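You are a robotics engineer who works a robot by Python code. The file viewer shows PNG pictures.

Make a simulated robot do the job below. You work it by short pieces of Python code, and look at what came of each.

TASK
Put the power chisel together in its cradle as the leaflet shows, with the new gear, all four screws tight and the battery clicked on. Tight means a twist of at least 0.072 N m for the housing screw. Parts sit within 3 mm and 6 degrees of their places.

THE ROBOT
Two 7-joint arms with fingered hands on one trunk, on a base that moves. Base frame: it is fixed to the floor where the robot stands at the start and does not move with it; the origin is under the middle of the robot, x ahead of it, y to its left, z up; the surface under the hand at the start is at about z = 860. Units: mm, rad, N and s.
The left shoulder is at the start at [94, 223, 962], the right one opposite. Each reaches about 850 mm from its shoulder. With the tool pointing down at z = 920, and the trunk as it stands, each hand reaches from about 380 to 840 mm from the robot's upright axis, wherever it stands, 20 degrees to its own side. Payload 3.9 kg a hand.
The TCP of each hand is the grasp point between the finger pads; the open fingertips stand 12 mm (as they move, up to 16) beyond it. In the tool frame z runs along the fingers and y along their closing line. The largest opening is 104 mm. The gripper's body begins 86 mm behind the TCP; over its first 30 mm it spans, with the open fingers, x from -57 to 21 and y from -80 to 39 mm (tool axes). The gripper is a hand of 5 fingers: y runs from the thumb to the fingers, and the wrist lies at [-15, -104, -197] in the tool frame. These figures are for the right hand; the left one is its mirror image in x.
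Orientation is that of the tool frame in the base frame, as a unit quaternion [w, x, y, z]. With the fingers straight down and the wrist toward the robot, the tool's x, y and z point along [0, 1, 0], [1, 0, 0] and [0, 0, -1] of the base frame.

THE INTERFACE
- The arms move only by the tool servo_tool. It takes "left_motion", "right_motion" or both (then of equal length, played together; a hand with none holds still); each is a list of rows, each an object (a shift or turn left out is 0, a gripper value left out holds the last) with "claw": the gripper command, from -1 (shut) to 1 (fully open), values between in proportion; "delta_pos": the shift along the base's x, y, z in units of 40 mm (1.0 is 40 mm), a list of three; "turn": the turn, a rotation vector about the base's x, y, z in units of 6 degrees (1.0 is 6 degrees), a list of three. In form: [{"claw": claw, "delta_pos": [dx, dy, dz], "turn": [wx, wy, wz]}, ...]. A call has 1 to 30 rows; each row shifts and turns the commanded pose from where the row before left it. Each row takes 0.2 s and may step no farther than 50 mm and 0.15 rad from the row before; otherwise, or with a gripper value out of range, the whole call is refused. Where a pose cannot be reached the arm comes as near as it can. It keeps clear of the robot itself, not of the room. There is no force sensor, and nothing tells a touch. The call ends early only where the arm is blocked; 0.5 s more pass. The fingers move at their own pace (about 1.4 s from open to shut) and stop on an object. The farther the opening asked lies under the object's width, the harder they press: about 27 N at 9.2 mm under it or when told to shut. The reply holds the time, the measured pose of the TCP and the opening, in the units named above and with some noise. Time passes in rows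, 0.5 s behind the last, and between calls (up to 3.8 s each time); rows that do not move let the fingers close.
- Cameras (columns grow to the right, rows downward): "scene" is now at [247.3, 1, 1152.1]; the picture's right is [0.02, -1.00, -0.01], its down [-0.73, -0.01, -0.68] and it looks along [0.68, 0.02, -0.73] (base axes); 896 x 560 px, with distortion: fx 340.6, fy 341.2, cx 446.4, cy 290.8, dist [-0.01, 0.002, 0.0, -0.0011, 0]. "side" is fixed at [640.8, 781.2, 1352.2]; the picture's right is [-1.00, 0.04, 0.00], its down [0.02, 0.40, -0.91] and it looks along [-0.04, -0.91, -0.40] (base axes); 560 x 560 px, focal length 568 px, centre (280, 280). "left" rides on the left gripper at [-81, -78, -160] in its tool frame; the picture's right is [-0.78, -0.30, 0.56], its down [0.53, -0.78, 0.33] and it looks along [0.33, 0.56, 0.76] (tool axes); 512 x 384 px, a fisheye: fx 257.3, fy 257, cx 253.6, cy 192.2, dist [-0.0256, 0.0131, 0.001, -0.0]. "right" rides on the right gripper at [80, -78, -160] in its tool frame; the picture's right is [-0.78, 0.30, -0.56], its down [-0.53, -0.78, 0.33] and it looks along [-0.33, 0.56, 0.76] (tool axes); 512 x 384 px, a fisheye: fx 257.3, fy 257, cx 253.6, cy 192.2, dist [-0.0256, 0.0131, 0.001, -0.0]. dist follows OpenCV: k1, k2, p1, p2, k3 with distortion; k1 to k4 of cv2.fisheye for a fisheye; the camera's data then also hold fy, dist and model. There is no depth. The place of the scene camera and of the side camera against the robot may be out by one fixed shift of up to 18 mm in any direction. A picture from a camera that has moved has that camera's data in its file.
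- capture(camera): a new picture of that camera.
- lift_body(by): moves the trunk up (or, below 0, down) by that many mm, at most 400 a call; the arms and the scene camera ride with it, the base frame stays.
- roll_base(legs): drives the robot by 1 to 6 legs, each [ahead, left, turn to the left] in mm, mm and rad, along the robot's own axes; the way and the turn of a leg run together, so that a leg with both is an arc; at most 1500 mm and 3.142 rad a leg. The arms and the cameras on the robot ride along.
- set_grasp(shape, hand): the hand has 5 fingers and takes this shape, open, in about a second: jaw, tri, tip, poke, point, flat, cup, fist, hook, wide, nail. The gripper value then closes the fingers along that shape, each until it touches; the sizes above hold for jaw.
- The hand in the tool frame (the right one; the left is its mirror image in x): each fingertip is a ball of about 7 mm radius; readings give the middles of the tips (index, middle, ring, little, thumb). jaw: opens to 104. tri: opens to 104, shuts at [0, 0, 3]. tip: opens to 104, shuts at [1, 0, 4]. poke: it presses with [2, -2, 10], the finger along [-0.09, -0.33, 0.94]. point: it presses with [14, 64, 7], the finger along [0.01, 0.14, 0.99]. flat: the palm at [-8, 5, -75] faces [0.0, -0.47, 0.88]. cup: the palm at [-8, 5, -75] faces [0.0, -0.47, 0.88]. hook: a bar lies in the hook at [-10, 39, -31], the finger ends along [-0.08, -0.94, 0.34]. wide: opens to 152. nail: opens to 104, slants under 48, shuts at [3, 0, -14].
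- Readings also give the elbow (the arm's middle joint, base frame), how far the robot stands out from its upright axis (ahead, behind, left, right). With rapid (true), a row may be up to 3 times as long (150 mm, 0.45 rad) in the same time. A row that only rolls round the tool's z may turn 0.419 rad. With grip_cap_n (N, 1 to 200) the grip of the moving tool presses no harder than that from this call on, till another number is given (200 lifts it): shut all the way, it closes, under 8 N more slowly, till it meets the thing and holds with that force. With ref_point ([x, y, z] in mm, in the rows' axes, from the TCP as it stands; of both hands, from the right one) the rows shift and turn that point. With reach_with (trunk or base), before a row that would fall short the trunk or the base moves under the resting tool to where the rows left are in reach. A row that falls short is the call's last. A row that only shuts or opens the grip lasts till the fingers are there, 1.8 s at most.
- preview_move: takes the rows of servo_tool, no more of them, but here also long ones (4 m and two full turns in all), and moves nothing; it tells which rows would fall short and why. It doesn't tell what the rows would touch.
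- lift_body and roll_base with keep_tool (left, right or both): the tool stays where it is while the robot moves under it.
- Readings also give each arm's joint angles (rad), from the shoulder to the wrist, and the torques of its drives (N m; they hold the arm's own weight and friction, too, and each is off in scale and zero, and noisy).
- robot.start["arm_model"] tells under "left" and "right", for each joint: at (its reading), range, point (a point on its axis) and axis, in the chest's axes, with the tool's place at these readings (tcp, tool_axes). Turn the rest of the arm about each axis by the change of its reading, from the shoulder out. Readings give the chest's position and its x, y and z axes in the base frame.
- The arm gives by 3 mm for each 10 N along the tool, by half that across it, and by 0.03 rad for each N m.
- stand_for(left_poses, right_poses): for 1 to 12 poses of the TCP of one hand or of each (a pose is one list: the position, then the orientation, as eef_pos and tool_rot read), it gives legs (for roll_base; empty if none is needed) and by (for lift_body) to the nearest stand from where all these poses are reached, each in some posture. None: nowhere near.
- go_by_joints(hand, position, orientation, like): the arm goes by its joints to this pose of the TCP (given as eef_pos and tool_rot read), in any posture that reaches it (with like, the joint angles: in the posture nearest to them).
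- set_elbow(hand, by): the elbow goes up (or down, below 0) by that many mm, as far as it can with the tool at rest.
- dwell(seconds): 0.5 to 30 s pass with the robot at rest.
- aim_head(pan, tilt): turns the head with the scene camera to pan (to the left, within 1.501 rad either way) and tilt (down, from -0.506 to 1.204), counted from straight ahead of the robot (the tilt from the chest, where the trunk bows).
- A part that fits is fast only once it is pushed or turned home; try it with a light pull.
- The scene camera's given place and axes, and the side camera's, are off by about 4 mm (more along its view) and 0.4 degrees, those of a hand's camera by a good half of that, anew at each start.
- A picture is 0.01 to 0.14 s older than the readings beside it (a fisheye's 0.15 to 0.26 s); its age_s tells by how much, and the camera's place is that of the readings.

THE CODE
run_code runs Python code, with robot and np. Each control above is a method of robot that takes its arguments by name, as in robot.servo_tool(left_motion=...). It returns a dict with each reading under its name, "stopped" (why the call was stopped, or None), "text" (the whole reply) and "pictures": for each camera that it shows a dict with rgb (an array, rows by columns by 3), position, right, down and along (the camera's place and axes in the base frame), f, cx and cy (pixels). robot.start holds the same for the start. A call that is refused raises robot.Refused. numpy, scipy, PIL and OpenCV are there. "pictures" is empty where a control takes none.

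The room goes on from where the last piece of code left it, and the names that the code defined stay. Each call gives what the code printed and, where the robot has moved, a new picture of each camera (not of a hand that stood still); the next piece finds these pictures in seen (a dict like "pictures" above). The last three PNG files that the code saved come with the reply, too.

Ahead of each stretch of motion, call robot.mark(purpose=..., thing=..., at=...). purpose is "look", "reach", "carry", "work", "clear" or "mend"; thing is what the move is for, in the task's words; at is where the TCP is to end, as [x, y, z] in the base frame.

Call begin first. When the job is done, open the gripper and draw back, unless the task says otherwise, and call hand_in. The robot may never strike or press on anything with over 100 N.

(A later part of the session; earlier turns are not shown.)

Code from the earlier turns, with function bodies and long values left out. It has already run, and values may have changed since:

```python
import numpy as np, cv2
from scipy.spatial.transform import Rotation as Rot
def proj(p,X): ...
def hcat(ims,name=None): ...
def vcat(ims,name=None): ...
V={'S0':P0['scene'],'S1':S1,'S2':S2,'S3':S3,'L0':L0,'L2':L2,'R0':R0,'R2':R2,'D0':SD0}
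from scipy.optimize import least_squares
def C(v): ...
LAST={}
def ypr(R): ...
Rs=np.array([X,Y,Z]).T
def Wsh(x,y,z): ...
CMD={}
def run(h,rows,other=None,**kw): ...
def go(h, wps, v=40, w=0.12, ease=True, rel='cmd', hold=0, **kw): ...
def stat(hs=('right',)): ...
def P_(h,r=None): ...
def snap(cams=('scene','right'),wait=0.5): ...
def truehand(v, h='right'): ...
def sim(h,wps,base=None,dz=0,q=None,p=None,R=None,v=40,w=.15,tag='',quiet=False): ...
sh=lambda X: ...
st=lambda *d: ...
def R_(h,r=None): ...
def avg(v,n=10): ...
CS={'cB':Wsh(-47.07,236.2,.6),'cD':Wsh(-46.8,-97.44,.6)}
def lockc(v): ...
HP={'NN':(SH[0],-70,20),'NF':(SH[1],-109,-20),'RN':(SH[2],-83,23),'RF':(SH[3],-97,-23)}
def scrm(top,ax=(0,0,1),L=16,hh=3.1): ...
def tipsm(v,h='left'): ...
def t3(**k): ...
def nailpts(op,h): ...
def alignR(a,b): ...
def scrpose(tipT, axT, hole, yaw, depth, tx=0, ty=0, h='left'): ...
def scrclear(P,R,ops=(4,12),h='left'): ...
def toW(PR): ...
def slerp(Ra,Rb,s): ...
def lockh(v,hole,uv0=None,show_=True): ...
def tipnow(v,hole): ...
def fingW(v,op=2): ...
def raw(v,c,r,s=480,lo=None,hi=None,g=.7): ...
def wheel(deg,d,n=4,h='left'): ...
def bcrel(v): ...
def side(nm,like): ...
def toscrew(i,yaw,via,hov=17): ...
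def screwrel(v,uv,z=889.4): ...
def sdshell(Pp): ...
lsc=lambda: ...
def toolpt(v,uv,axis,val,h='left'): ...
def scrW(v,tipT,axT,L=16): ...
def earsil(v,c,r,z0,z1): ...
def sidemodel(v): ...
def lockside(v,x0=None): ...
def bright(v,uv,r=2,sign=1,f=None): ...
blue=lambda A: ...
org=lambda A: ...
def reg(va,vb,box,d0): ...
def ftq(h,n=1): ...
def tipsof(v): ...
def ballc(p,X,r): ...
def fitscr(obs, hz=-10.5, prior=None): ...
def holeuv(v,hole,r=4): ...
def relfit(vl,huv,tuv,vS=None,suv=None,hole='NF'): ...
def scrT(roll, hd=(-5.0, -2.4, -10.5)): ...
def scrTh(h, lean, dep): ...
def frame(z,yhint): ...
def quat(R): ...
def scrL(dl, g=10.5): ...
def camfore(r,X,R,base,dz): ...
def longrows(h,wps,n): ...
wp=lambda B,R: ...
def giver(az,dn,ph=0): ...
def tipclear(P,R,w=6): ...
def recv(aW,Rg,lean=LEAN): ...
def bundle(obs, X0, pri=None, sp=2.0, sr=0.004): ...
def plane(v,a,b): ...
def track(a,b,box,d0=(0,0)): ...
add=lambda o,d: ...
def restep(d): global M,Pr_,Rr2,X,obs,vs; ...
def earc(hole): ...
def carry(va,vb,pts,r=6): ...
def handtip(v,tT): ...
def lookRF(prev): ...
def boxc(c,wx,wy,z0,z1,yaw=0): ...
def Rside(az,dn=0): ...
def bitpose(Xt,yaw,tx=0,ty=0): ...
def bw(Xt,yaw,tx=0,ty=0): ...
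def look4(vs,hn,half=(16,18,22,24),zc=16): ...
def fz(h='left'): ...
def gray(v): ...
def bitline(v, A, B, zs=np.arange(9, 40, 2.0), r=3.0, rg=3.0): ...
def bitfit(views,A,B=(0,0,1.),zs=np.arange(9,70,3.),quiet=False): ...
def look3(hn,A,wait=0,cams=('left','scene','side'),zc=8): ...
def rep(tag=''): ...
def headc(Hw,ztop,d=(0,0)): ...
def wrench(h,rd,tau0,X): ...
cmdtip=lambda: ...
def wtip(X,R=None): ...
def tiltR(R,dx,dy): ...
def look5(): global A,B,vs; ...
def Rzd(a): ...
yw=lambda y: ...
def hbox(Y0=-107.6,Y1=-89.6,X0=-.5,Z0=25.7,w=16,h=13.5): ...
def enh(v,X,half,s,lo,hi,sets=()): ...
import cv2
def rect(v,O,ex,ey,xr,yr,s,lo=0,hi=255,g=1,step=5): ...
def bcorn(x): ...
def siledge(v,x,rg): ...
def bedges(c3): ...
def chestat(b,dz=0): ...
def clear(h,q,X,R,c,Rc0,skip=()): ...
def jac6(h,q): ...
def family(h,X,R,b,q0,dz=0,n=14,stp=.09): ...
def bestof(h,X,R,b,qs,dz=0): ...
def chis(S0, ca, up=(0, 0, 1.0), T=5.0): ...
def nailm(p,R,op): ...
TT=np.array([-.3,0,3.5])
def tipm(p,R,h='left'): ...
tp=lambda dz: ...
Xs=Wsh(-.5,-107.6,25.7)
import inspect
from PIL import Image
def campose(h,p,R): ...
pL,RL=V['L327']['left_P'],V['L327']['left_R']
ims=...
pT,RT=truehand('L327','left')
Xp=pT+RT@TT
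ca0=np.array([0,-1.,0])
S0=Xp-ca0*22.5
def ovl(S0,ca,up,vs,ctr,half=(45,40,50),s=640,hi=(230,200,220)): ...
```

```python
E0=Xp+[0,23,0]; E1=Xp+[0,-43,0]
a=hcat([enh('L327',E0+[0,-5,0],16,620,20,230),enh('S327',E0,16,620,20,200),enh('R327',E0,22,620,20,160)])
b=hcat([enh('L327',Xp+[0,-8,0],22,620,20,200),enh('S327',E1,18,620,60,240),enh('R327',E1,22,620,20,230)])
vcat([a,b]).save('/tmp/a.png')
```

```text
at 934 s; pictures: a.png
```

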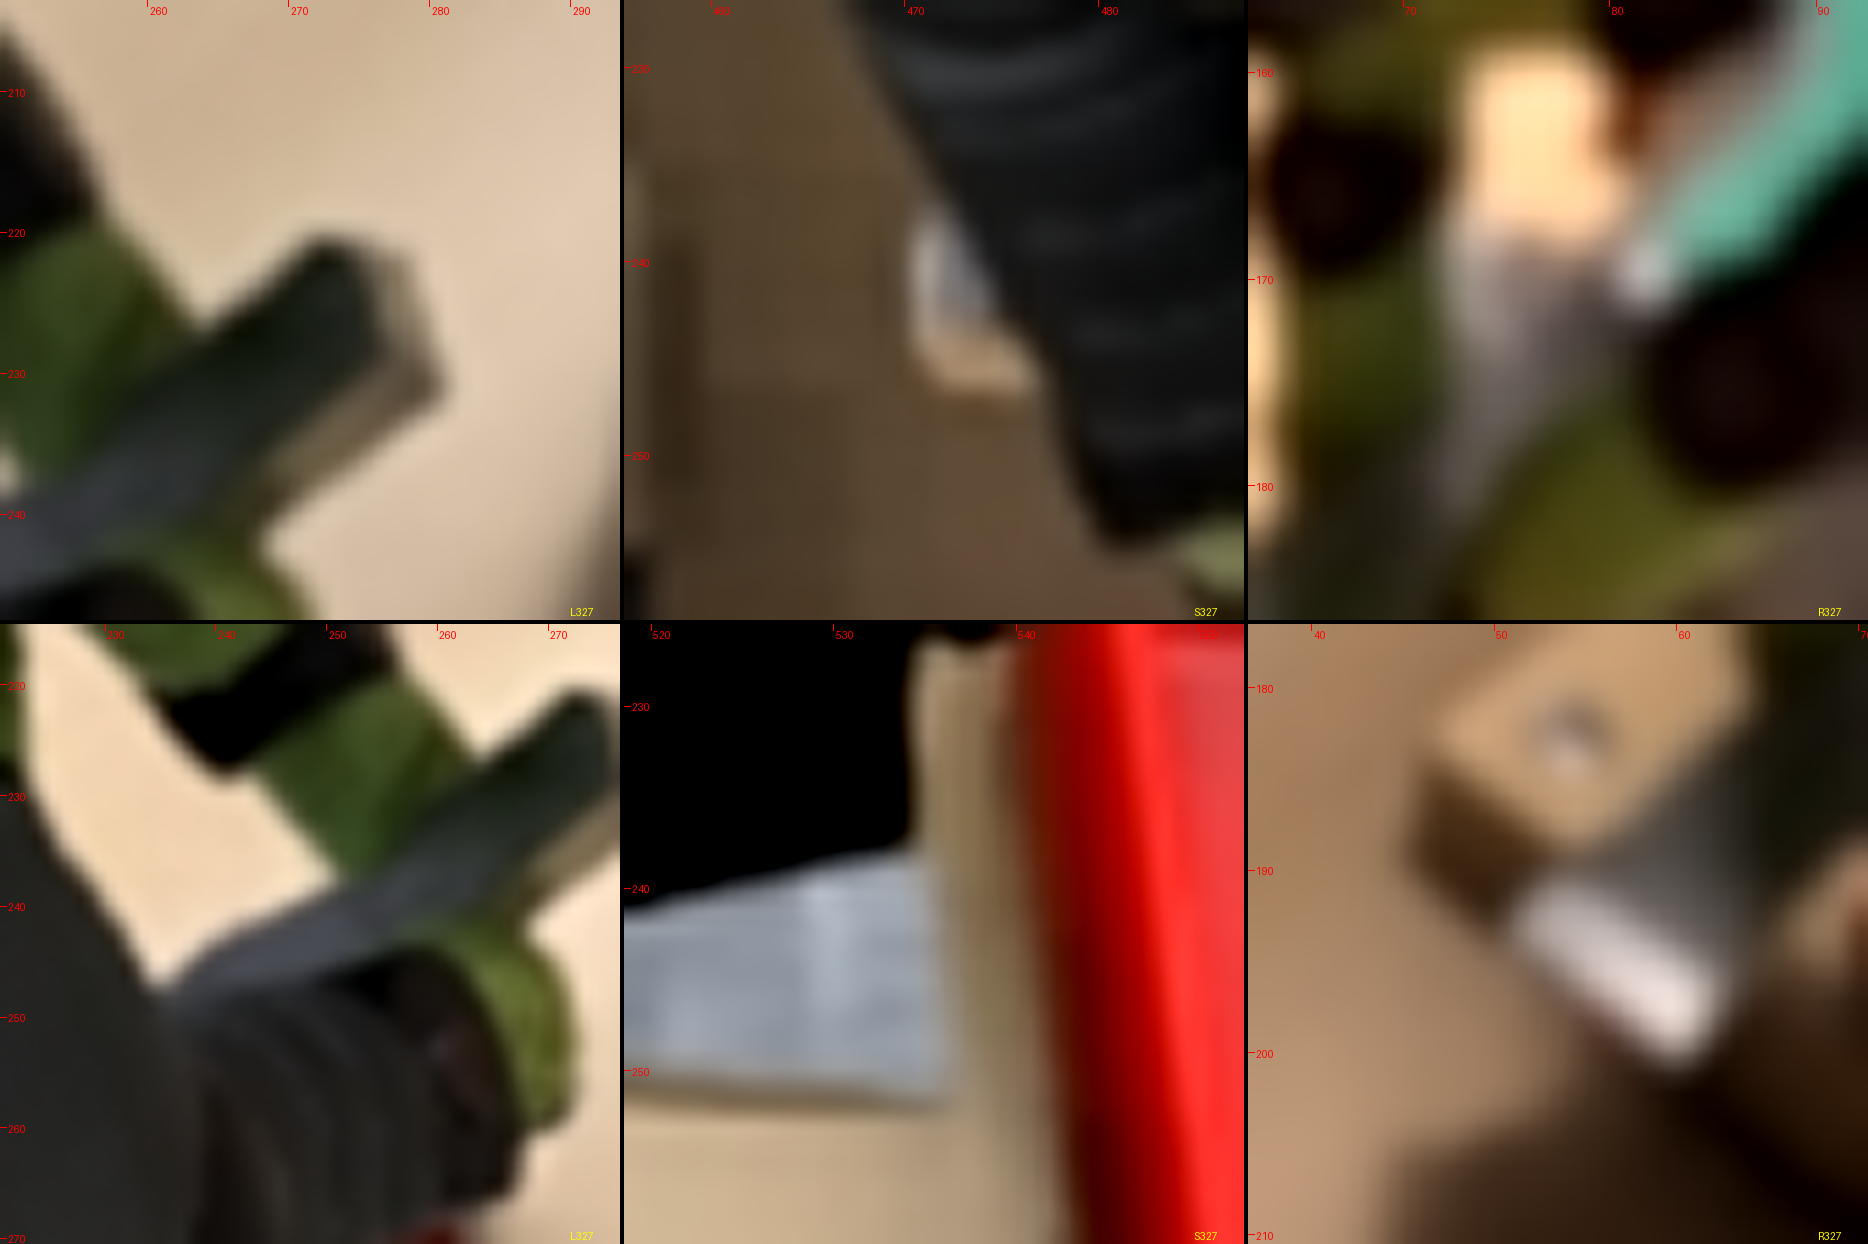

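```python
def chframe(x):
    # x: S0(3), yaw,pitch,roll (deg). axes: ca (toward blade), sd=(+x side), up
    Rm=Rot.from_euler('zxy',x[3:6],degrees=True).as_matrix()
    return np.array(x[:3]),Rm@[0,-1.,0],Rm@[1.,0,0],Rm@[0,0,1.]
def ptline(v,A,B,uv):
    a,b=proj(C(v),np.array([A,B])); d=(b-a)/np.linalg.norm(b-a); return (np.array(uv)-a)@[-d[1],d[0]]
def chres(x,Lv='L327',Sv='S327',Rv='R327'):
    S0,ca,sd,up=chframe(x); W,T,Lc,Wb,zt,ch=x[6:12]
    P=lambda s,w,t:S0+ca*s+sd*w+up*t
    r=[]
    r+=list((proj(C(Lv),P(ch,-W/2,T/2))-[272.0,220.3])/.7)
    r+=list((proj(C(Lv),P(ch,W/2,T/2))-[276.8,228.3])/.7)
    r+=list((proj(C(Lv),P(0,-W/2+ch,-T/2+ch))-[278.3,221.6])/.7)
    r+=list((proj(C(Lv),P(ch/2,W/2-ch/2,-T/2+ch/2))-[281.2,231.5])/.7)
    r+=[ptline(Lv,P(2,-W/2,T/2),P(26,-W/2,T/2),uv)/.4 for uv in ((264.0,227.0),(269,222.7),(251.2,238.1))]
    r+=[ptline(Lv,P(2,W/2,T/2),P(26,W/2,T/2),uv)/.5 for uv in ((268.7,235.4),(274,230.6))]
    r+=[ptline(Lv,P(2,W/2,-T/2),P(26,W/2,-T/2),uv)/.35 for uv in ((268.9,240.6),(278,233.9))]
    r+=[ptline(Sv,P(0,-3,T/2-ch),P(0,3,T/2-ch),(470.3,241))/.4]
    r+=[ptline(Sv,P(0,-W/2,T/2),P(8,-W/2,T/2),(473,243.5))/.5, ptline(Sv,P(0,-W/2,-T/2),P(8,-W/2,-T/2),(474,246.6))/.35]
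    r+=list((proj(C(Sv),P(Lc,-Wb/2,zt))-[536.1,251.6])/.5)
    r+=[ptline(Sv,P(45,-Wb/2,-T/2+.8),P(Lc,-Wb/2,zt),(519,251.6))/.8]
    r+=list((proj(C(Rv),P(Lc,-Wb/2,zt))-[50.6,193.5])/.7)+list((proj(C(Rv),P(Lc,Wb/2,zt))-[60.2,200.7])/.7)
    r+=[ptline(Rv,P(ch,-W/2,T/2),P(ch,W/2,T/2),(76.5,168.6))/.8]
    r+=[(W-9.5)/.5,(T-5.5)/.5,(Lc-68.5)/1,(Wb-16)/.7,(zt+1)/1.5,(ch-.7)/.4]
    return np.array(r)
x0=np.r_[S0,0,0,0,9.5,5.5,68.5,16,-1,.7]
s_=least_squares(chres,x0); xc=s_.x; sg_=np.sqrt(np.diag(np.linalg.inv(s_.jac.T@s_.jac)))
print(xc.round(2)); print(sg_.round(2)); print(s_.fun.round(1))
S0c,cac,sdc,upc=chframe(xc); print('ca',cac.round(3),'sd',sdc.round(3),'up',upc.round(3))
print('in tool',(RT.T@(S0c-pT)).round(2),(RT.T@cac).round(3),(RT.T@upc).round(3))
ovl(S0c,cac,upc,('S327','L327','R327'),Xp+[0,0,0],half=(50,40,50)).save('/tmp/a.png')
```

```text
[ 402.36 -440.64  948.29   -1.16    4.42   -6.56    8.83    5.53   67.96   16.29   -0.24    1.08]
[0.19 0.29 0.34 0.47 0.96 2.41 0.27 0.31 0.49 0.59 1.04 0.28]
[ 1.5 -1.5 -1.   1.9  0.9 -1.   0.4 -2.5 -0.2 -0.  -0.9  0.1  1.   0.6 -0.2 -2.  -0.3  1.3  0.2  0.1  0.4  0.   1.2  0.1 -0.7 -0.2 -1.3  0.1 -0.5  0.4  0.5  1. ]
ca [-0.01 -1.   -0.08] sd [ 0.99 -0.02  0.11] up [-0.11 -0.08  0.99]
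in tool [-23.99  -2.69  -3.1 ] [0.96 0.01 0.28] [ 0.28  0.13 -0.95]
at 934 s; pictures: a.png
```

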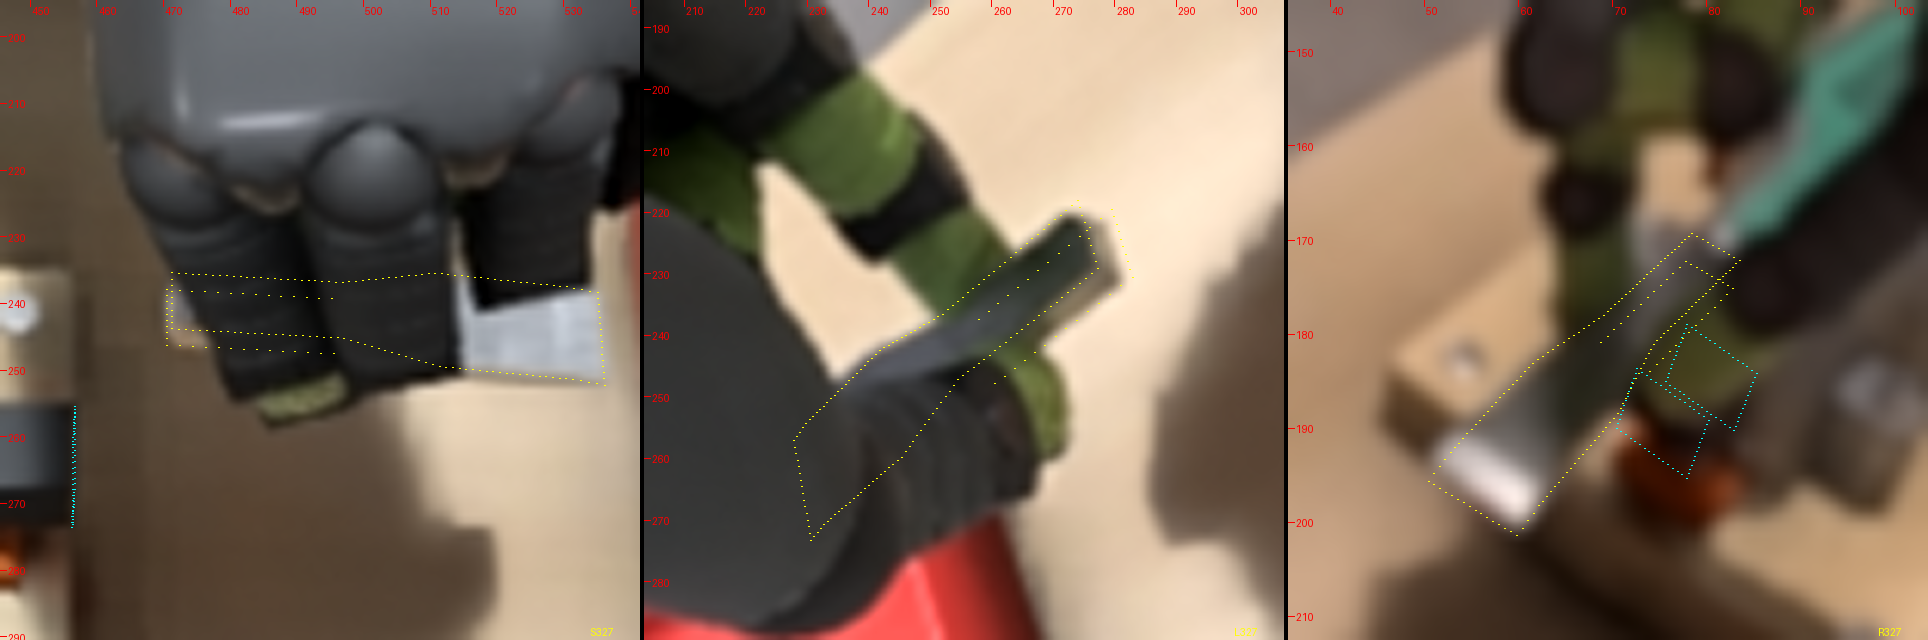

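```python
eyv=Rs@np.array([0,1.,0]); exv=Rs@np.array([1.,0,0]); ezv=Rs@np.array([0,0,1.]); print(eyv,exv,ezv,Xs)
xc2=xc.copy(); xc2[5]=-4.8
S0c,cac,sdc,upc=chframe(xc2)
CH=dict(S0=RT.T@(S0c-pT),ca=RT.T@cac,up=RT.T@upc)   # chisel in the tool frame
def chmove(pT,RT,S0t,cat,upt):
    A=np.c_[RT@CH['ca'],RT@CH['up'],np.cross(RT@CH['ca'],RT@CH['up'])]; B=np.c_[cat,upt,np.cross(cat,upt)]
    D=B@A.T; Rn=D@RT; pn=S0t-Rn@CH['S0']; return pn-pT,D
dp,D=chmove(pT,RT,Xs-eyv*6,-eyv,ezv); print(dp,np.degrees(Rot.from_matrix(D).as_rotvec()))
pg=CMD['left'][0]+dp; Rg=D@CMD['left'][1]; print(pg,ypr(Rg))
w_=[(pg+[0,-3,14],slerp(CMD['left'][1],Rg,.85),None),(pg,Rg,None)]
sim('left',w_)
```

```text
[0.02 1.   0.  ] [ 1.   -0.02  0.  ] [0. 0. 1.] [ 399.9  -427.05  903.7 ]
[ -2.36   7.83 -42.52] [-4.43  4.79 -0.1 ]
[ 397.64 -454.17  907.48] [179.49  -5.55  16.46]
 rows 2 ikerr 0.000 margin (0.32, 6, 0) {'tool': (26, 'tips', 1)} q [ 1.51  0.26 -1.3   1.64  2.19 -1.67 -1.76] elbow [ 434. -131. 1025.]
at 934 s; pictures: none, as the robot has not moved
```

```python
go('left',w_,v=10,w=.04); stat(['left'])
snap(['scene','left','right'],0.5)
for v in ('S328','L328','R328'):
    avg(v,12); lockc(v)
pT,RT=truehand('L328','left'); print(pT,ypr(RT))
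S0c=pT+RT@CH['S0']; cac=RT@CH['ca']; upc=RT@CH['up']; print(Rs.T@(S0c-Xs),cac.round(3),upc.round(3))
a=ovl(S0c,cac,upc,('S328','L328','R328'),S0c+[0,-15,0],half=(50,40,55))
b=hcat([enh('S328',S0c,20,640,5,160),enh('L328',S0c,20,640,5,160),enh('R328',S0c+[0,-25,0],45,640,5,160)])
vcat([a,b]).save('/tmp/a.png')
```

```text
rows 6 err [-0.4  -2.51 -0.39] [0.26 0.1  0.24] meas-cmd [-0.4  -2.51 -0.39] [0.26 0.1  0.24]
left t 935.4 [ 397.24 -456.68  907.09] ypr [179.75  -5.66  16.2 ] open 6.4 q [ 1.5   0.25 -1.29  1.64  2.18 -1.68 -1.74] m-c [-0.4  -2.51 -0.39]
views ['S328', 'L328', 'R328']
S328 2 holes; px before [ 0.  -0.1  0.3 -0. ] after [-0.1 -0.   0.2  0. ]
[ 0.11 -0.01 -0.09 -0.   -0.   -0.  ]
L328 1 holes; px before [-0.2 -1.1] after [-0. -0.]
[-0.11 -0.56  0.24 -0.    0.    0.  ]
R328 2 holes; px before [-0.3  0.   0.1  0.2] after [-0.2 -0.1  0.2  0.1]
[ 0.32  0.12 -0.43  0.    0.    0.  ]
[ 396.52 -456.38  907.31] [179.72  -5.69  16.19]
[-0.85 -5.46 -0.35] [-0.02 -1.   -0.  ] [ 0. -0.  1.]
at 936 s; pictures: scene, left, side, a.png
```

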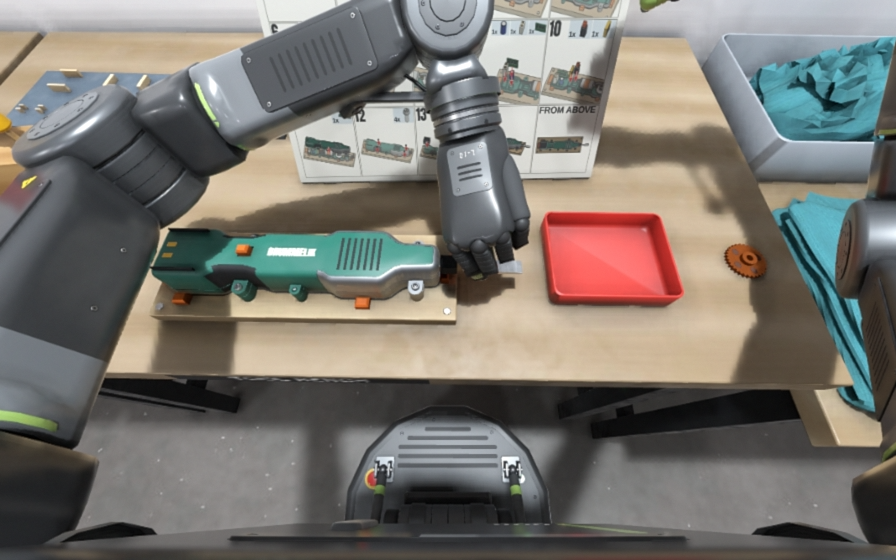

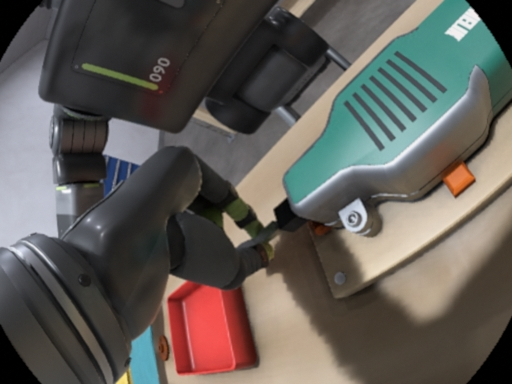

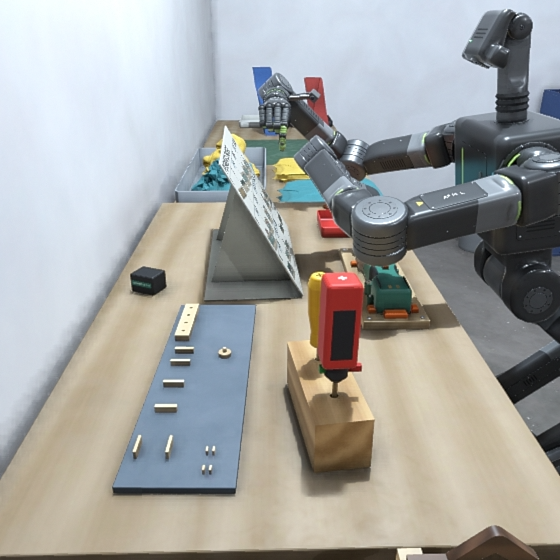

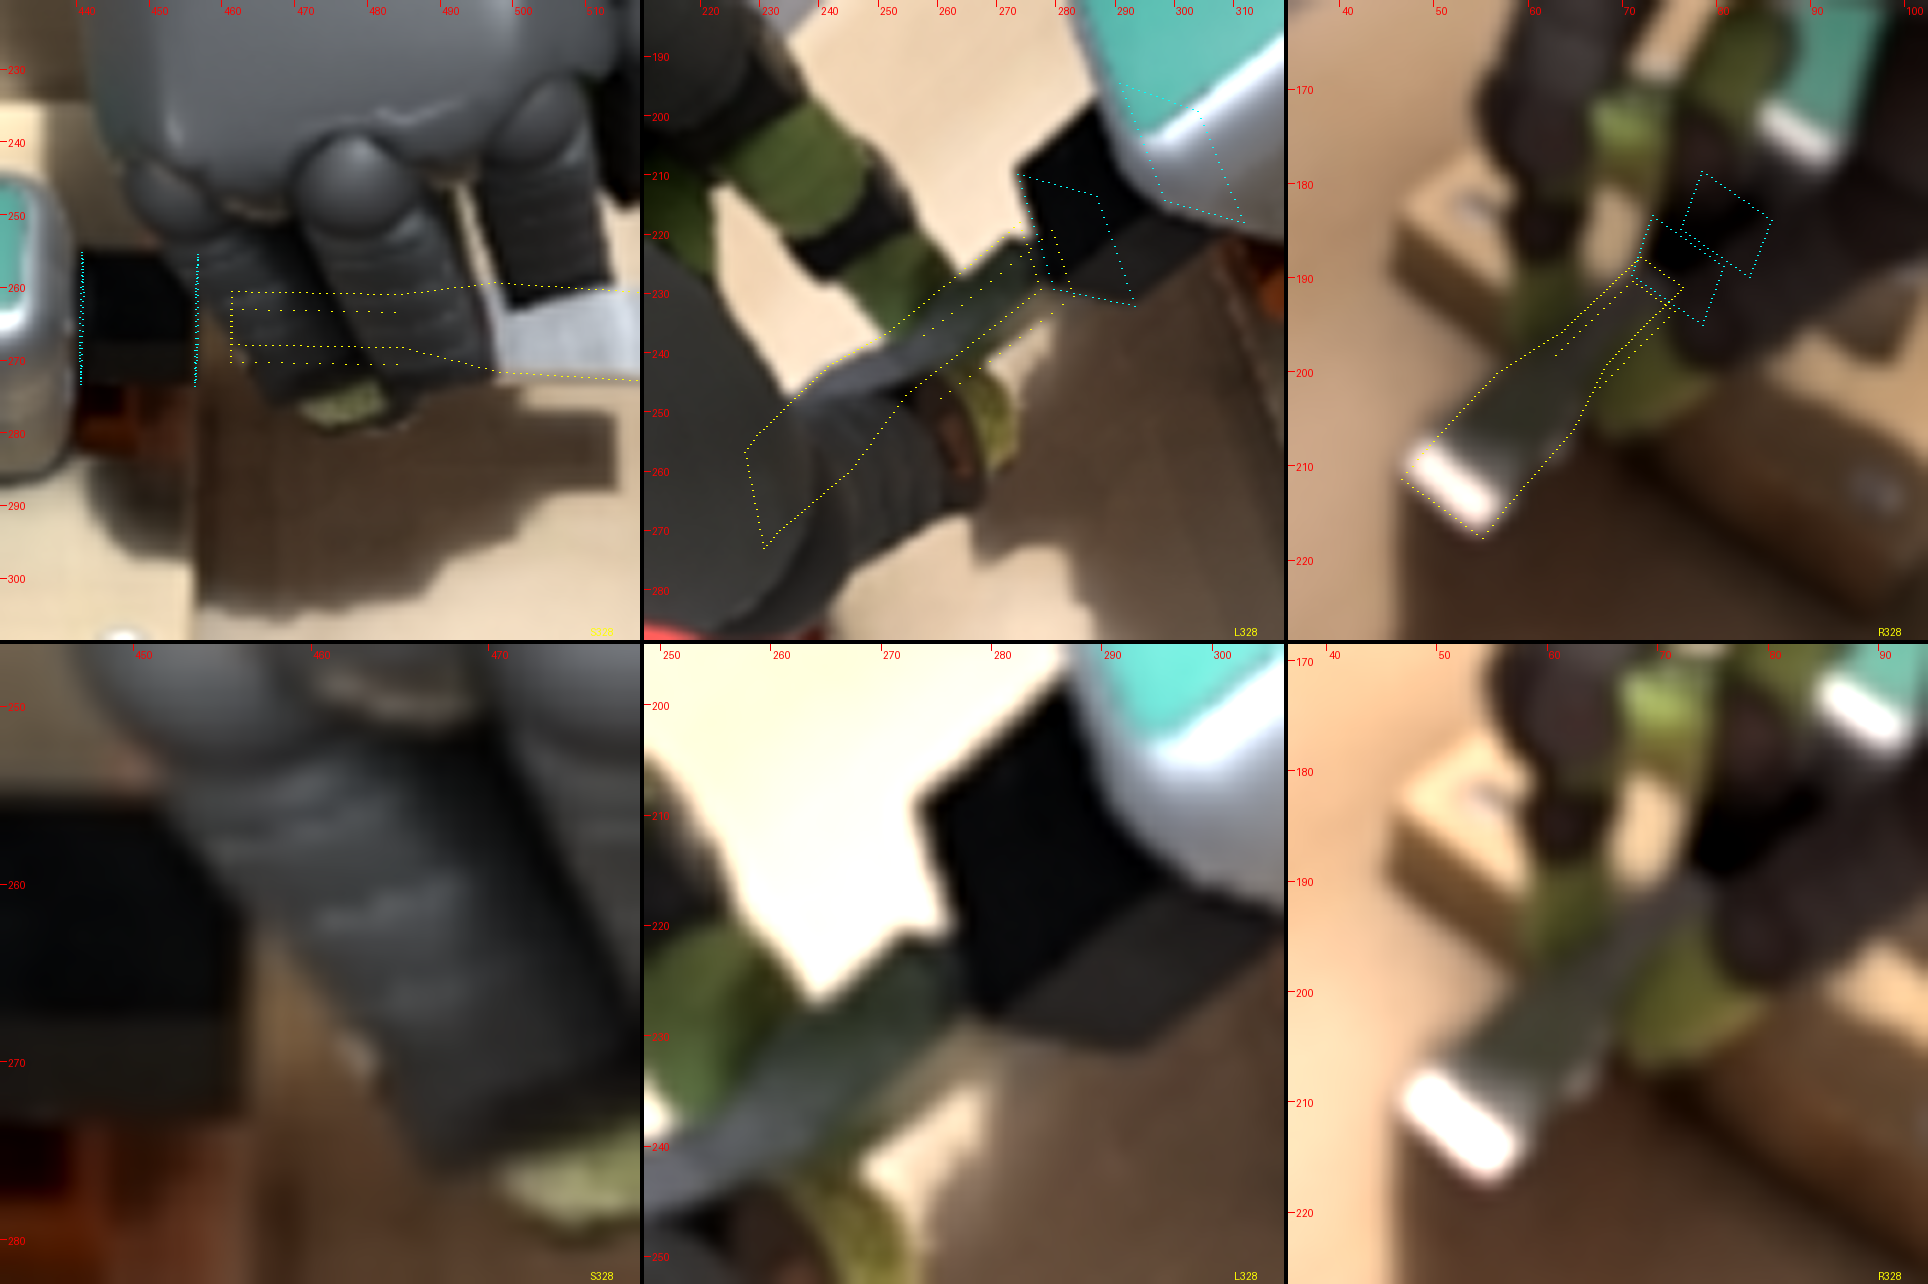

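```python
from scipy.ndimage import map_coordinates, gaussian_filter
def facet(v,c0,ang0):
    g=V[v]['f32'][...,2].astype(float)
    u0,v0=int(c0[0]),int(c0[1]); U,W_=np.meshgrid(np.arange(u0-9,u0+10),np.arange(v0-9,v0+10)); G=g[W_,U]
    out=[]
    for thr in (.55,.65,.75):
        big=cv2.resize(G.astype(np.float32),None,fx=10,fy=10,interpolation=cv2.INTER_CUBIC); m=big>thr*big.max()
        n,lab=cv2.connectedComponents(m.astype(np.uint8)); k=lab[np.unravel_index(big.argmax(),big.shape)]; ys,xs=np.nonzero(lab==k)
        P=np.c_[(xs+.5)/10-.5+u0-9,(ys+.5)/10-.5+v0-9]; c=P.mean(0); w,e=np.linalg.eigh(np.cov((P-c).T)); d=e[:,1]*np.sign(e[0,1])
        out.append((c.round(2),round(np.degrees(np.arctan2(d[1],d[0])),1),np.sqrt(12*w).round(1)))
    return out
print(facet('R328',(52,212),38)); print(facet('R327',(57,196),38))
def facetmodel(v,S0,ca,up,roll):
    sd=np.cross(up,ca); a=np.radians(roll); sd2=sd*np.cos(a)+up*np.sin(a); up2=up*np.cos(a)-sd*np.sin(a)
    s,w=np.meshgrid(np.linspace(62.5,68,12),np.linspace(-8,8,33)); t=-.24+(68-s)*.25
    P=proj(C(v),(S0+s[...,None]*ca+w[...,None]*sd2+t[...,None]*up2).reshape(-1,3)); c=P.mean(0); w,e=np.linalg.eigh(np.cov((P-c).T)); d=e[:,1]*np.sign(e[0,1])
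    return c.round(2),round(np.degrees(np.arctan2(d[1],d[0])),1),np.sqrt(12*w).round(1)
p7,R7=truehand('L327','left')
for roll in (-5,0,5):
    print(roll,facetmodel('R328',S0c,cac,upc,roll),facetmodel('R327',p7+R7@CH['S0'],R7@CH['ca'],R7@CH['up'],roll))
```

```text
[(array([ 51.92, 211.82]), np.float64(39.6), array([ 4.7, 10.9])), (array([ 51.97, 211.93]), np.float64(39.9), array([ 4. , 10.1])), (array([ 51.99, 211.98]), np.float64(40.3), array([3.3, 9.3]))]
[(array([ 57.18, 195.12]), np.float64(34.8), array([ 5.3, 10.8])), (array([ 57.28, 195.27]), np.float64(35.6), array([ 4.4, 10. ])), (array([ 57.54, 195.52]), np.float64(36.6), array([3.5, 8.8]))]
-5 (array([ 52.33, 212.15]), np.float64(40.0), array([ 3.8, 11.2])) (array([ 56.49, 195.66]), np.float64(36.2), array([ 4.2, 11.8]))
0 (array([ 52.32, 212.13]), np.float64(36.2), array([ 3.8, 10.9])) (array([ 56.47, 195.65]), np.float64(32.1), array([ 4.2, 11.5]))
5 (array([ 52.3 , 212.12]), np.float64(32.2), array([ 3.8, 10.6])) (array([ 56.45, 195.64]), np.float64(27.7), array([ 4.2, 11.1]))
at 936 s; pictures: none, as the robot has not moved
```

```python
def edgem(v,A,B,rng=2.2,lin=False):
    a,b=proj(C(v),np.array([A,B])); d=(b-a)/np.linalg.norm(b-a); n=np.array([-d[1],d[0]])
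    t=np.linspace(0,1,15); o=np.arange(-rng-1,rng+1.01,.1); P=a+t[:,None,None]*(b-a)+o[None,:,None]*n
    im=V[v]['f32']; pr=np.stack([map_coordinates(im[...,k],[P[...,1],P[...,0]],order=3) for k in range(3)],-1).mean(0)
    g=np.linalg.norm(np.gradient(pr,axis=0),axis=1)*10; g[:10]=0; g[-10:]=0; k=g.argmax()
    return (a+b)/2+o[k]*n, round(float(o[k]),2), round(float(g[k]))
def hP(X,Y,Z,hx=(0,0,0,16,13.5)): return Wsh(-.5+hx[0]+X*hx[3]/2,-107.6+hx[1]+Y,25.7+hx[2]+Z*hx[4]/2)
HE={'L328':[((-1,2,1),(-1,12,1)),((1,2,-1),(1,12,-1)),((1,2,1),(1,12,1)),((-.8,0,1),(-.1,0,1)),((1,0,.4),(1,0,-.7))],
    'L327':[((-1,2,1),(-1,12,1)),((1,2,-1),(1,9,-1)),((1,2,1),(1,12,1)),((-.7,0,1),(.7,0,1)),((1,0,.7),(1,0,-.7))],
    'S328':[((1,3,1),(1,9,1)),((-1,3,-1),(-1,14,-1)),((-1,3,1),(-1,14,1)),((-.9,0,1),(-.3,0,1))],
    'S327':[((1,3,1),(1,14,1)),((-1,3,-1),(-1,14,-1)),((-1,3,1),(-1,14,1)),((-.7,0,1),(.7,0,1))],
    'S326':[((1,3,1),(1,14,1)),((-1,3,-1),(-1,14,-1)),((-1,3,1),(-1,14,1)),((-.7,0,1),(.7,0,1))]}
HO=[]
for v,es in HE.items():
    o=[edgem(v,hP(*a),hP(*b)) for a,b in es]; print(v,[x[1:] for x in o]); HO+=[(v,a,b,x[0]) for (a,b),x in zip(es,o)]
```

```text
L328 [(-0.9, 119), (-0.4, 18), (-0.4, 16), (0.4, 120), (0.1, 26)]
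L327 [(-0.9, 88), (-0.3, 4), (-0.2, 24), (0.6, 35), (0.4, 18)]
S328 [(0.4, 26), (-0.1, 6), (0.1, 13), (-0.1, 46)]
S327 [(0.6, 47), (0.0, 12), (0.2, 58), (0.0, 31)]
S326 [(0.6, 105), (0.1, 15), (0.2, 87), (0.3, 100)]
at 936 s; pictures: none, as the robot has not moved
```

```python
def hres(hx):
    r=[ptline(v,hP(*a,hx),hP(*b,hx),uv)/.25 for v,a,b,uv in HO]
    return np.r_[r,hx[0]/1.,hx[1]/1.,hx[2]/.7,(hx[3]-16)/1,(hx[4]-13.5)/1]
sh_=least_squares(hres,[0,0,0,16,13.5]); print(sh_.x.round(2),np.sqrt(np.diag(np.linalg.inv(sh_.jac.T@sh_.jac))).round(2)); print(sh_.fun.round(1))
HX=sh_.x; Xs2=hP(0,0,0,HX); print(Xs2,sh(Xs2))
# chisel edges, measured
def cP(v,x,s,w,t):
    p_,R2=HP[v[1:]]; S0,ca,sd,up=chframe(x); S0=p_+R2@(R7.T@(S0-p7)); M=R2@R7.T
    return S0+M@(ca*s+sd*w+up*t)
HP={'327':(p7,R7),'328':(pT,RT)}
x1=xc.copy(); x1[5]=0
def cE(x):
    W,T,Lc,Wb,zt,ch=x[6:12]
    return [('L327',(3,-W/2,T/2),(9,-W/2,T/2)),('L327',(2,W/2,-T/2),(13,W/2,-T/2)),('L327',(2,W/2,T/2),(12,W/2,T/2)),('L327',(0,-2.5,-T/2+ch),(0,2.5,-T/2+ch)),('L327',(ch,-2.5,T/2),(ch,2.5,T/2)),
            ('L328',(3,-W/2,T/2),(9,-W/2,T/2)),('L328',(6,W/2,-T/2),(13,W/2,-T/2)),
            ('S327',(2,-W/2,-T/2),(5,-W/2,-T/2)),('S327',(2,-W/2,T/2),(4,-W/2,T/2)),('S327',(0,-3,T/2-ch),(0,2,T/2-ch)),
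            ('S327',(Lc,-6,zt),(Lc,5,zt)),('S328',(Lc,-6,zt),(Lc,5,zt)),('S327',(52,-Wb/2,zt-1),(66,-Wb/2,zt-.2)),('S328',(52,-Wb/2,zt-1),(66,-Wb/2,zt-.2))]
CO=[]
for v,a,b in cE(x1):
    e=edgem(v,cP(v,x1,*a),cP(v,x1,*b),rng=1.6); print(v,np.round(a,1),e[1:]); CO.append(e[0])
```

```text
[-0.07 -0.04  0.71 16.44 13.52] [0.07 0.11 0.14 0.15 0.27]
[ 0.4 -0.2  0.1 -1.2 -0.4 -0.7 -0.7 -0.1  0.8  0.9 -0.2 -0.6  0.1 -0.6  0.6 -0.2  0.5 -0.2  0.6  0.2  0.5  1.  -0.1 -0.   1.   0.4  0. ]
[ 399.83 -427.09  904.41] [  -0.57 -107.64   26.41]
L327 [ 3.  -4.4  2.8] (-0.3, 105)
L327 [ 2.   4.4 -2.8] (-0.2, 76)
L327 [2.  4.4 2.8] (0.5, 31)
L327 [ 0.  -2.5 -1.7] (0.6, 59)
L327 [ 1.1 -2.5  2.8] (-1.3, 54)
L328 [ 3.  -4.4  2.8] (-0.4, 111)
L328 [ 6.   4.4 -2.8] (-0.4, 60)
S327 [ 2.  -4.4 -2.8] (0.4, 63)
S327 [ 2.  -4.4  2.8] (0.5, 37)
S327 [ 0.  -3.   1.7] (-0.7, 80)
S327 [68.  -6.  -0.2] (0.2, 26)
S328 [68.  -6.  -0.2] (0.6, 13)
S327 [52.  -8.1 -1.2] (1.0, 71)
S328 [52.  -8.1 -1.2] (0.6, 48)
at 936 s; pictures: none, as the robot has not moved
```

```python
def chres2(x):
    W,T,Lc,Wb,zt,ch=x[6:12]; sig=[.3,.3,.4,.5,.7,.3,.3,.35,.4,.4,.4,.5,.7,.7]
    r=[ptline(v,cP(v,x,*a),cP(v,x,*b),uv)/s for (v,a,b),uv,s in zip(cE(x),CO,sig)]
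    for v,uv in (('R328',(51.95,211.9)),('R327',(57.2,195.2))): r+=list((proj(C(v),cP(v,x,Lc-2.7,0,zt+.7))-uv)/.45)
    r+=[(x[5]+.3)/1.2,(W-9.5)/.5,(T-5.5)/.5,(Lc-68.5)/1,(Wb-16)/.7,(zt+.5)/1.2,(ch-.8)/.4]
    return np.array(r)
s2=least_squares(chres2,x1); x2=s2.x; print(x2.round(2)); print(np.sqrt(np.diag(np.linalg.inv(s2.jac.T@s2.jac))).round(2)); print(s2.fun.round(1))
S0_,ca_,sd_,up_=chframe(x2); CH=dict(S0=R7.T@(S0_-p7),ca=R7.T@ca_,up=R7.T@up_)
S0c=pT+RT@CH['S0']; cac=RT@CH['ca']; upc=RT@CH['up']; print('offset',(Rs.T@(S0c-Xs2)).round(2),(Rs.T@cac).round(3),(Rs.T@upc).round(3))
```

```text
[ 402.31 -440.47  947.81   -1.14    3.28   -1.24    8.96    5.31   68.2    16.57   -0.81    1.14]
[0.18 0.31 0.33 0.42 1.23 1.13 0.25 0.33 0.41 0.65 1.18 0.33]
[-0.3 -0.   1.7  2.  -0.9 -0.6 -0.8  0.4  0.  -1.1 -0.   0.9  1.3  0.7  0.4 -0.1 -2.1  0.4 -0.8 -1.1 -0.4 -0.3  0.8 -0.3  0.8]
offset [-0.88 -5.29 -1.54] [-0.   -1.    0.02] [0.07 0.02 1.  ]
at 936 s; pictures: none, as the robot has not moved
```

```python
Xsl=Xs2-[0,0,.15]
dp,D=chmove(pT,RT,Xsl-eyv*2,-eyv+ezv*.005,ezv-exv*-.005); print(dp,np.degrees(Rot.from_matrix(D).as_rotvec()))
u_,s__,vt=np.linalg.svd(D); D=u_@vt
pg=CMD['left'][0]+dp; Rg=D@CMD['left'][1]; print(pg,ypr(Rg))
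go('left',[(pg,Rg,None)],v=2,w=.025); stat(['left'])
def chlook(extra=True):
    global pT,RT,S0c,cac,upc
    vs=snap(['scene','left','right'],0.5)
    for v in vs: avg(v,10); lockc(v)
    Sv,Lv,Rv=vs
    es=[((-1,2,1),(-1,12,1)),((1,2,-1),(1,12,-1)),((1,2,1),(1,12,1)),((-.9,0,1),(-.6,0,1)),((1,0,.4),(1,0,-.7))]
    print('hammer edges L',[edgem(Lv,hP(*a,HX),hP(*b,HX))[1:] for a,b in es])
    pT,RT=truehand(Lv,'left'); S0c=pT+RT@CH['S0']; cac=RT@CH['ca']; upc=RT@CH['up']; print('offset',(Rs.T@(S0c-Xsl)).round(2),(Rs.T@cac).round(3),(Rs.T@upc).round(3))
    sdc=np.cross(upc,cac); P=lambda s,w,t:S0c+cac*s+sdc*w+upc*t
    print('chisel edges',[edgem(v,P(*a),P(*b),1.8)[1:] for v,a,b in ((Lv,(5,-4.5,2.65),(10,-4.5,2.65)),(Lv,(8,4.5,-2.65),(13,4.5,-2.65)),(Lv,(30,-5.5,2.3),(38,-7.3,1.6)),(Sv,(68.2,-6,-.8),(68.2,5,-.8)),(Sv,(52,-8.3,-1.8),(66,-8.3,-1)))])
    uv=proj(C(Rv),P(65.5,0,-.1)); print('facet',uv.round(2),facet(Rv,uv,0)[1],facetmodel(Rv,S0c,cac,upc,0)[1])
    sets=[((255,255,0),chis(S0c,cac,upc,5.3)),((0,255,255),hbox(Z0=26.4,w=16.4))]
    a=hcat([enh(Sv,S0c-eyv*25,52,640,5,230,sets),enh(Lv,S0c-eyv*8,30,640,5,220,sets),enh(Rv,S0c-eyv*25,52,640,5,220,sets)])
    b=hcat([enh(Sv,S0c-eyv*25,52,640,5,200),enh(Lv,S0c-eyv*8,30,640,5,140),enh(Rv,S0c-eyv*25,52,640,5,150)])
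    vcat([a,b]).save('/tmp/a.png'); return vs
vs=chlook()
```

```text
[0.77 3.19 0.95] [ 0.84 -3.48  0.21]
[ 398.41 -450.98  908.43] [179.75  -2.08  15.6 ]
rows 5 err [-1.02 -1.93 -0.37] [ 0.05  0.25 -0.08] meas-cmd [-1.02 -1.93 -0.37] [ 0.05  0.25 -0.08]
left t 937.3 [ 397.39 -452.91  908.06] ypr [179.67  -2.33  15.55] open 6.4 q [ 1.52  0.27 -1.31  1.69  2.15 -1.66 -1.74] m-c [-1.02 -1.93 -0.37]
views ['S329', 'L329', 'R329']
S329 2 holes; px before [ 0.2 -0.2  0.4 -0. ] after [-0.1 -0.1  0.2  0. ]
[ 0.13 -0.02 -0.09 -0.   -0.   -0.  ]
L329 1 holes; px before [ 0.8 -0.9] after [ 0. -0.]
[ 0.47 -0.49  0.02 -0.   -0.    0.  ]
R329 2 holes; px before [ 0.3  0.1 -0.1  0.2] after [ 0.2 -0.1 -0.2  0.1]
[-0.14  0.11  0.23  0.   -0.   -0.  ]
hammer edges L [(0.1, 120), (0.0, 17), (0.2, 16), (-0.1, 118), (0.0, 20)]
offset [-0.11 -0.97 -0.42] [-0.01 -1.    0.01] [0.01 0.01 1.  ]
chisel edges [(-0.5, 114), (-0.9, 21), (-0.8, 93), (0.3, 24), (-0.5, 81)]
facet [ 53.7  210.58] (array([ 53.43, 210.12]), np.float64(35.0), array([4.1, 9.8])) 36.5
at 938 s; pictures: scene, left, side, a.png
```

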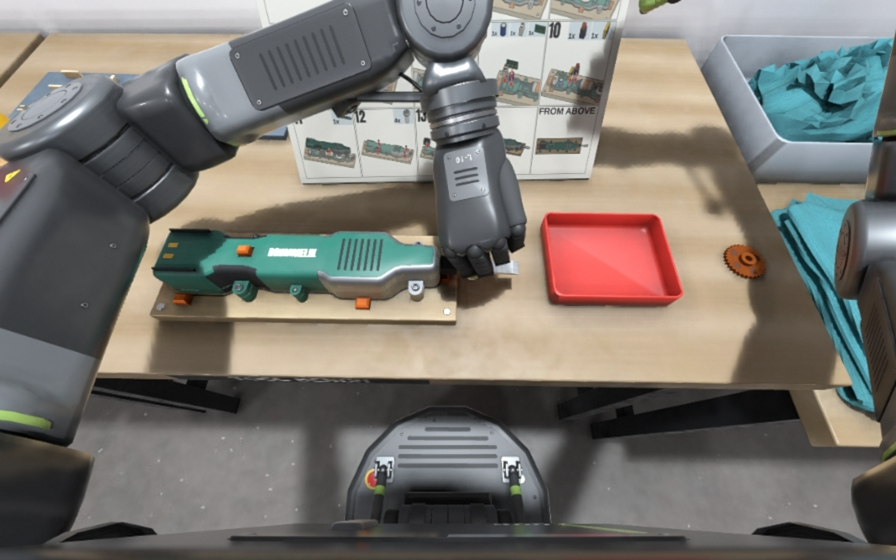

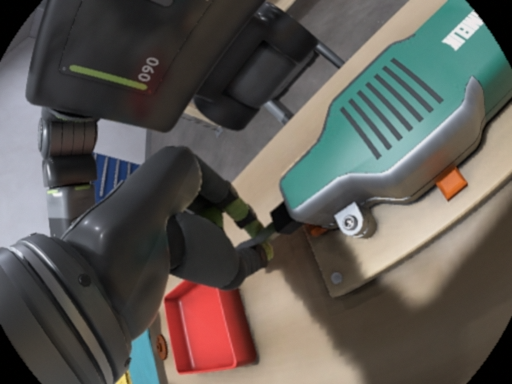

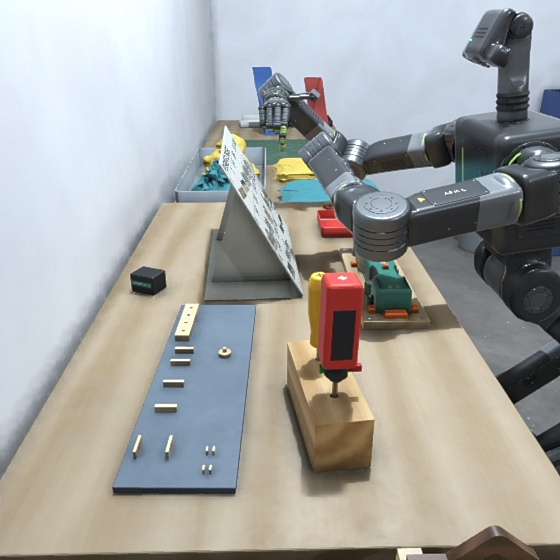

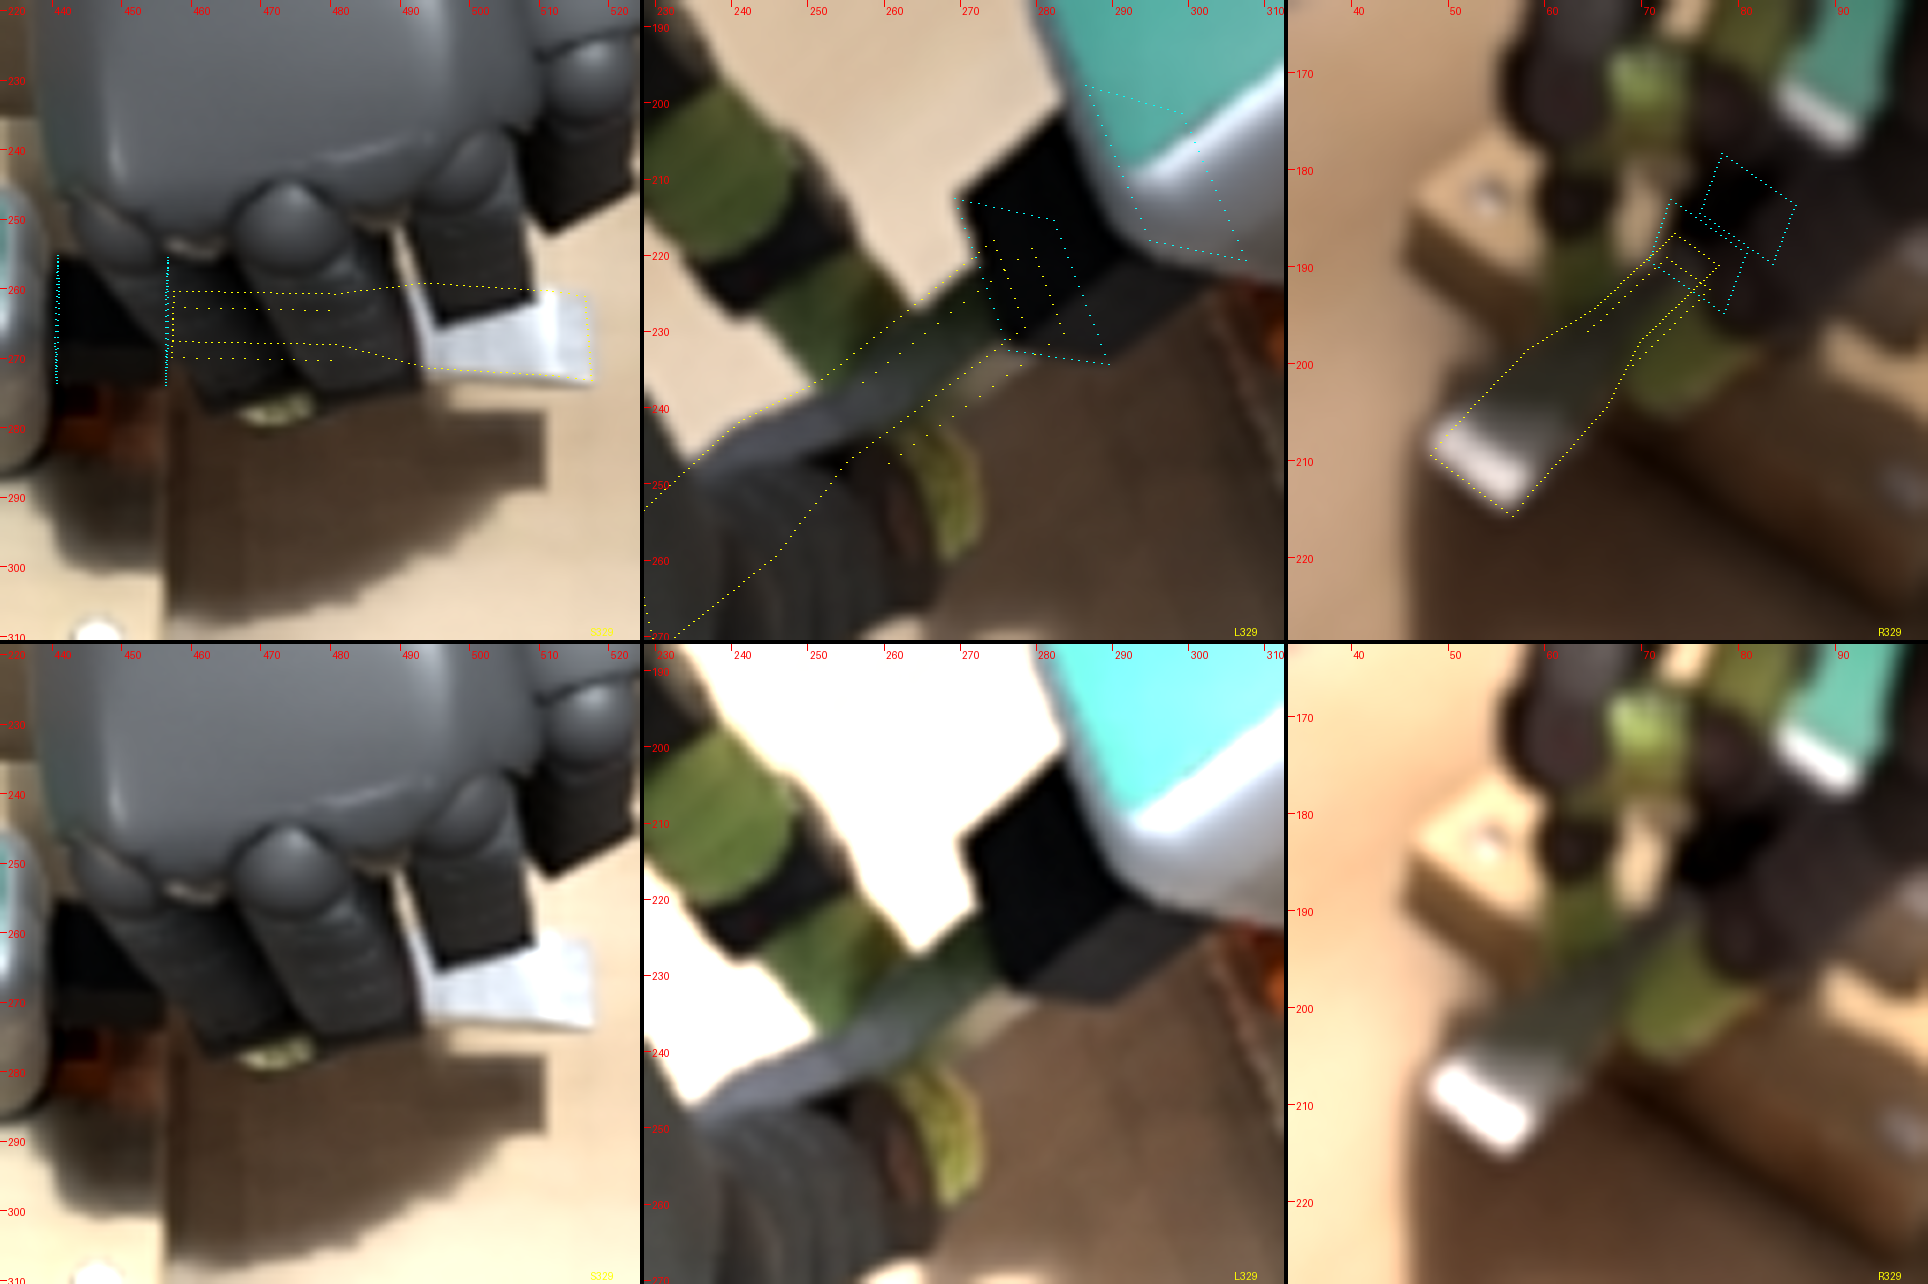

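```python
robot.mark(purpose='work',thing="chisel into the hammer's socket",at=[397.6,-437,908])
def taus(h,n=3):
    T=[np.array(LAST[h+'_joint torques'])]
    return np.mean(T,0)
TL0=taus('left'); p_start=P_('left').copy()
def chpush(d,n=2,side_=(0,0,0)):
    v_=(eyv*d+np.array(side_))/n
    run('left',[st(*v_) for i in range(n)])
    F,s=wrench('left',LAST,TL0,P_('left')+R_('left')@TT)
    print('moved',(Rs.T@(P_('left')-p_start)).round(2),'m-c',(P_('left')-CMD['left'][0]).round(1),'F',F.round(1),s.round(1),'open',LAST['left_opening'])
    return F
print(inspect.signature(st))
F=chpush(3.0,2,(-.2,0,.4))
if np.linalg.norm(F[:3])<4: F=chpush(3.0,2)
```

```text
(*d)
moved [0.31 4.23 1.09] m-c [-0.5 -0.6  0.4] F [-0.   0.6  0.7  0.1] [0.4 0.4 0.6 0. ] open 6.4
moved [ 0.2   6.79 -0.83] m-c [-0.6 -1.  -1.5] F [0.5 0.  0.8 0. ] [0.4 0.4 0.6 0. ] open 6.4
at 939 s; pictures: scene, left, side
```

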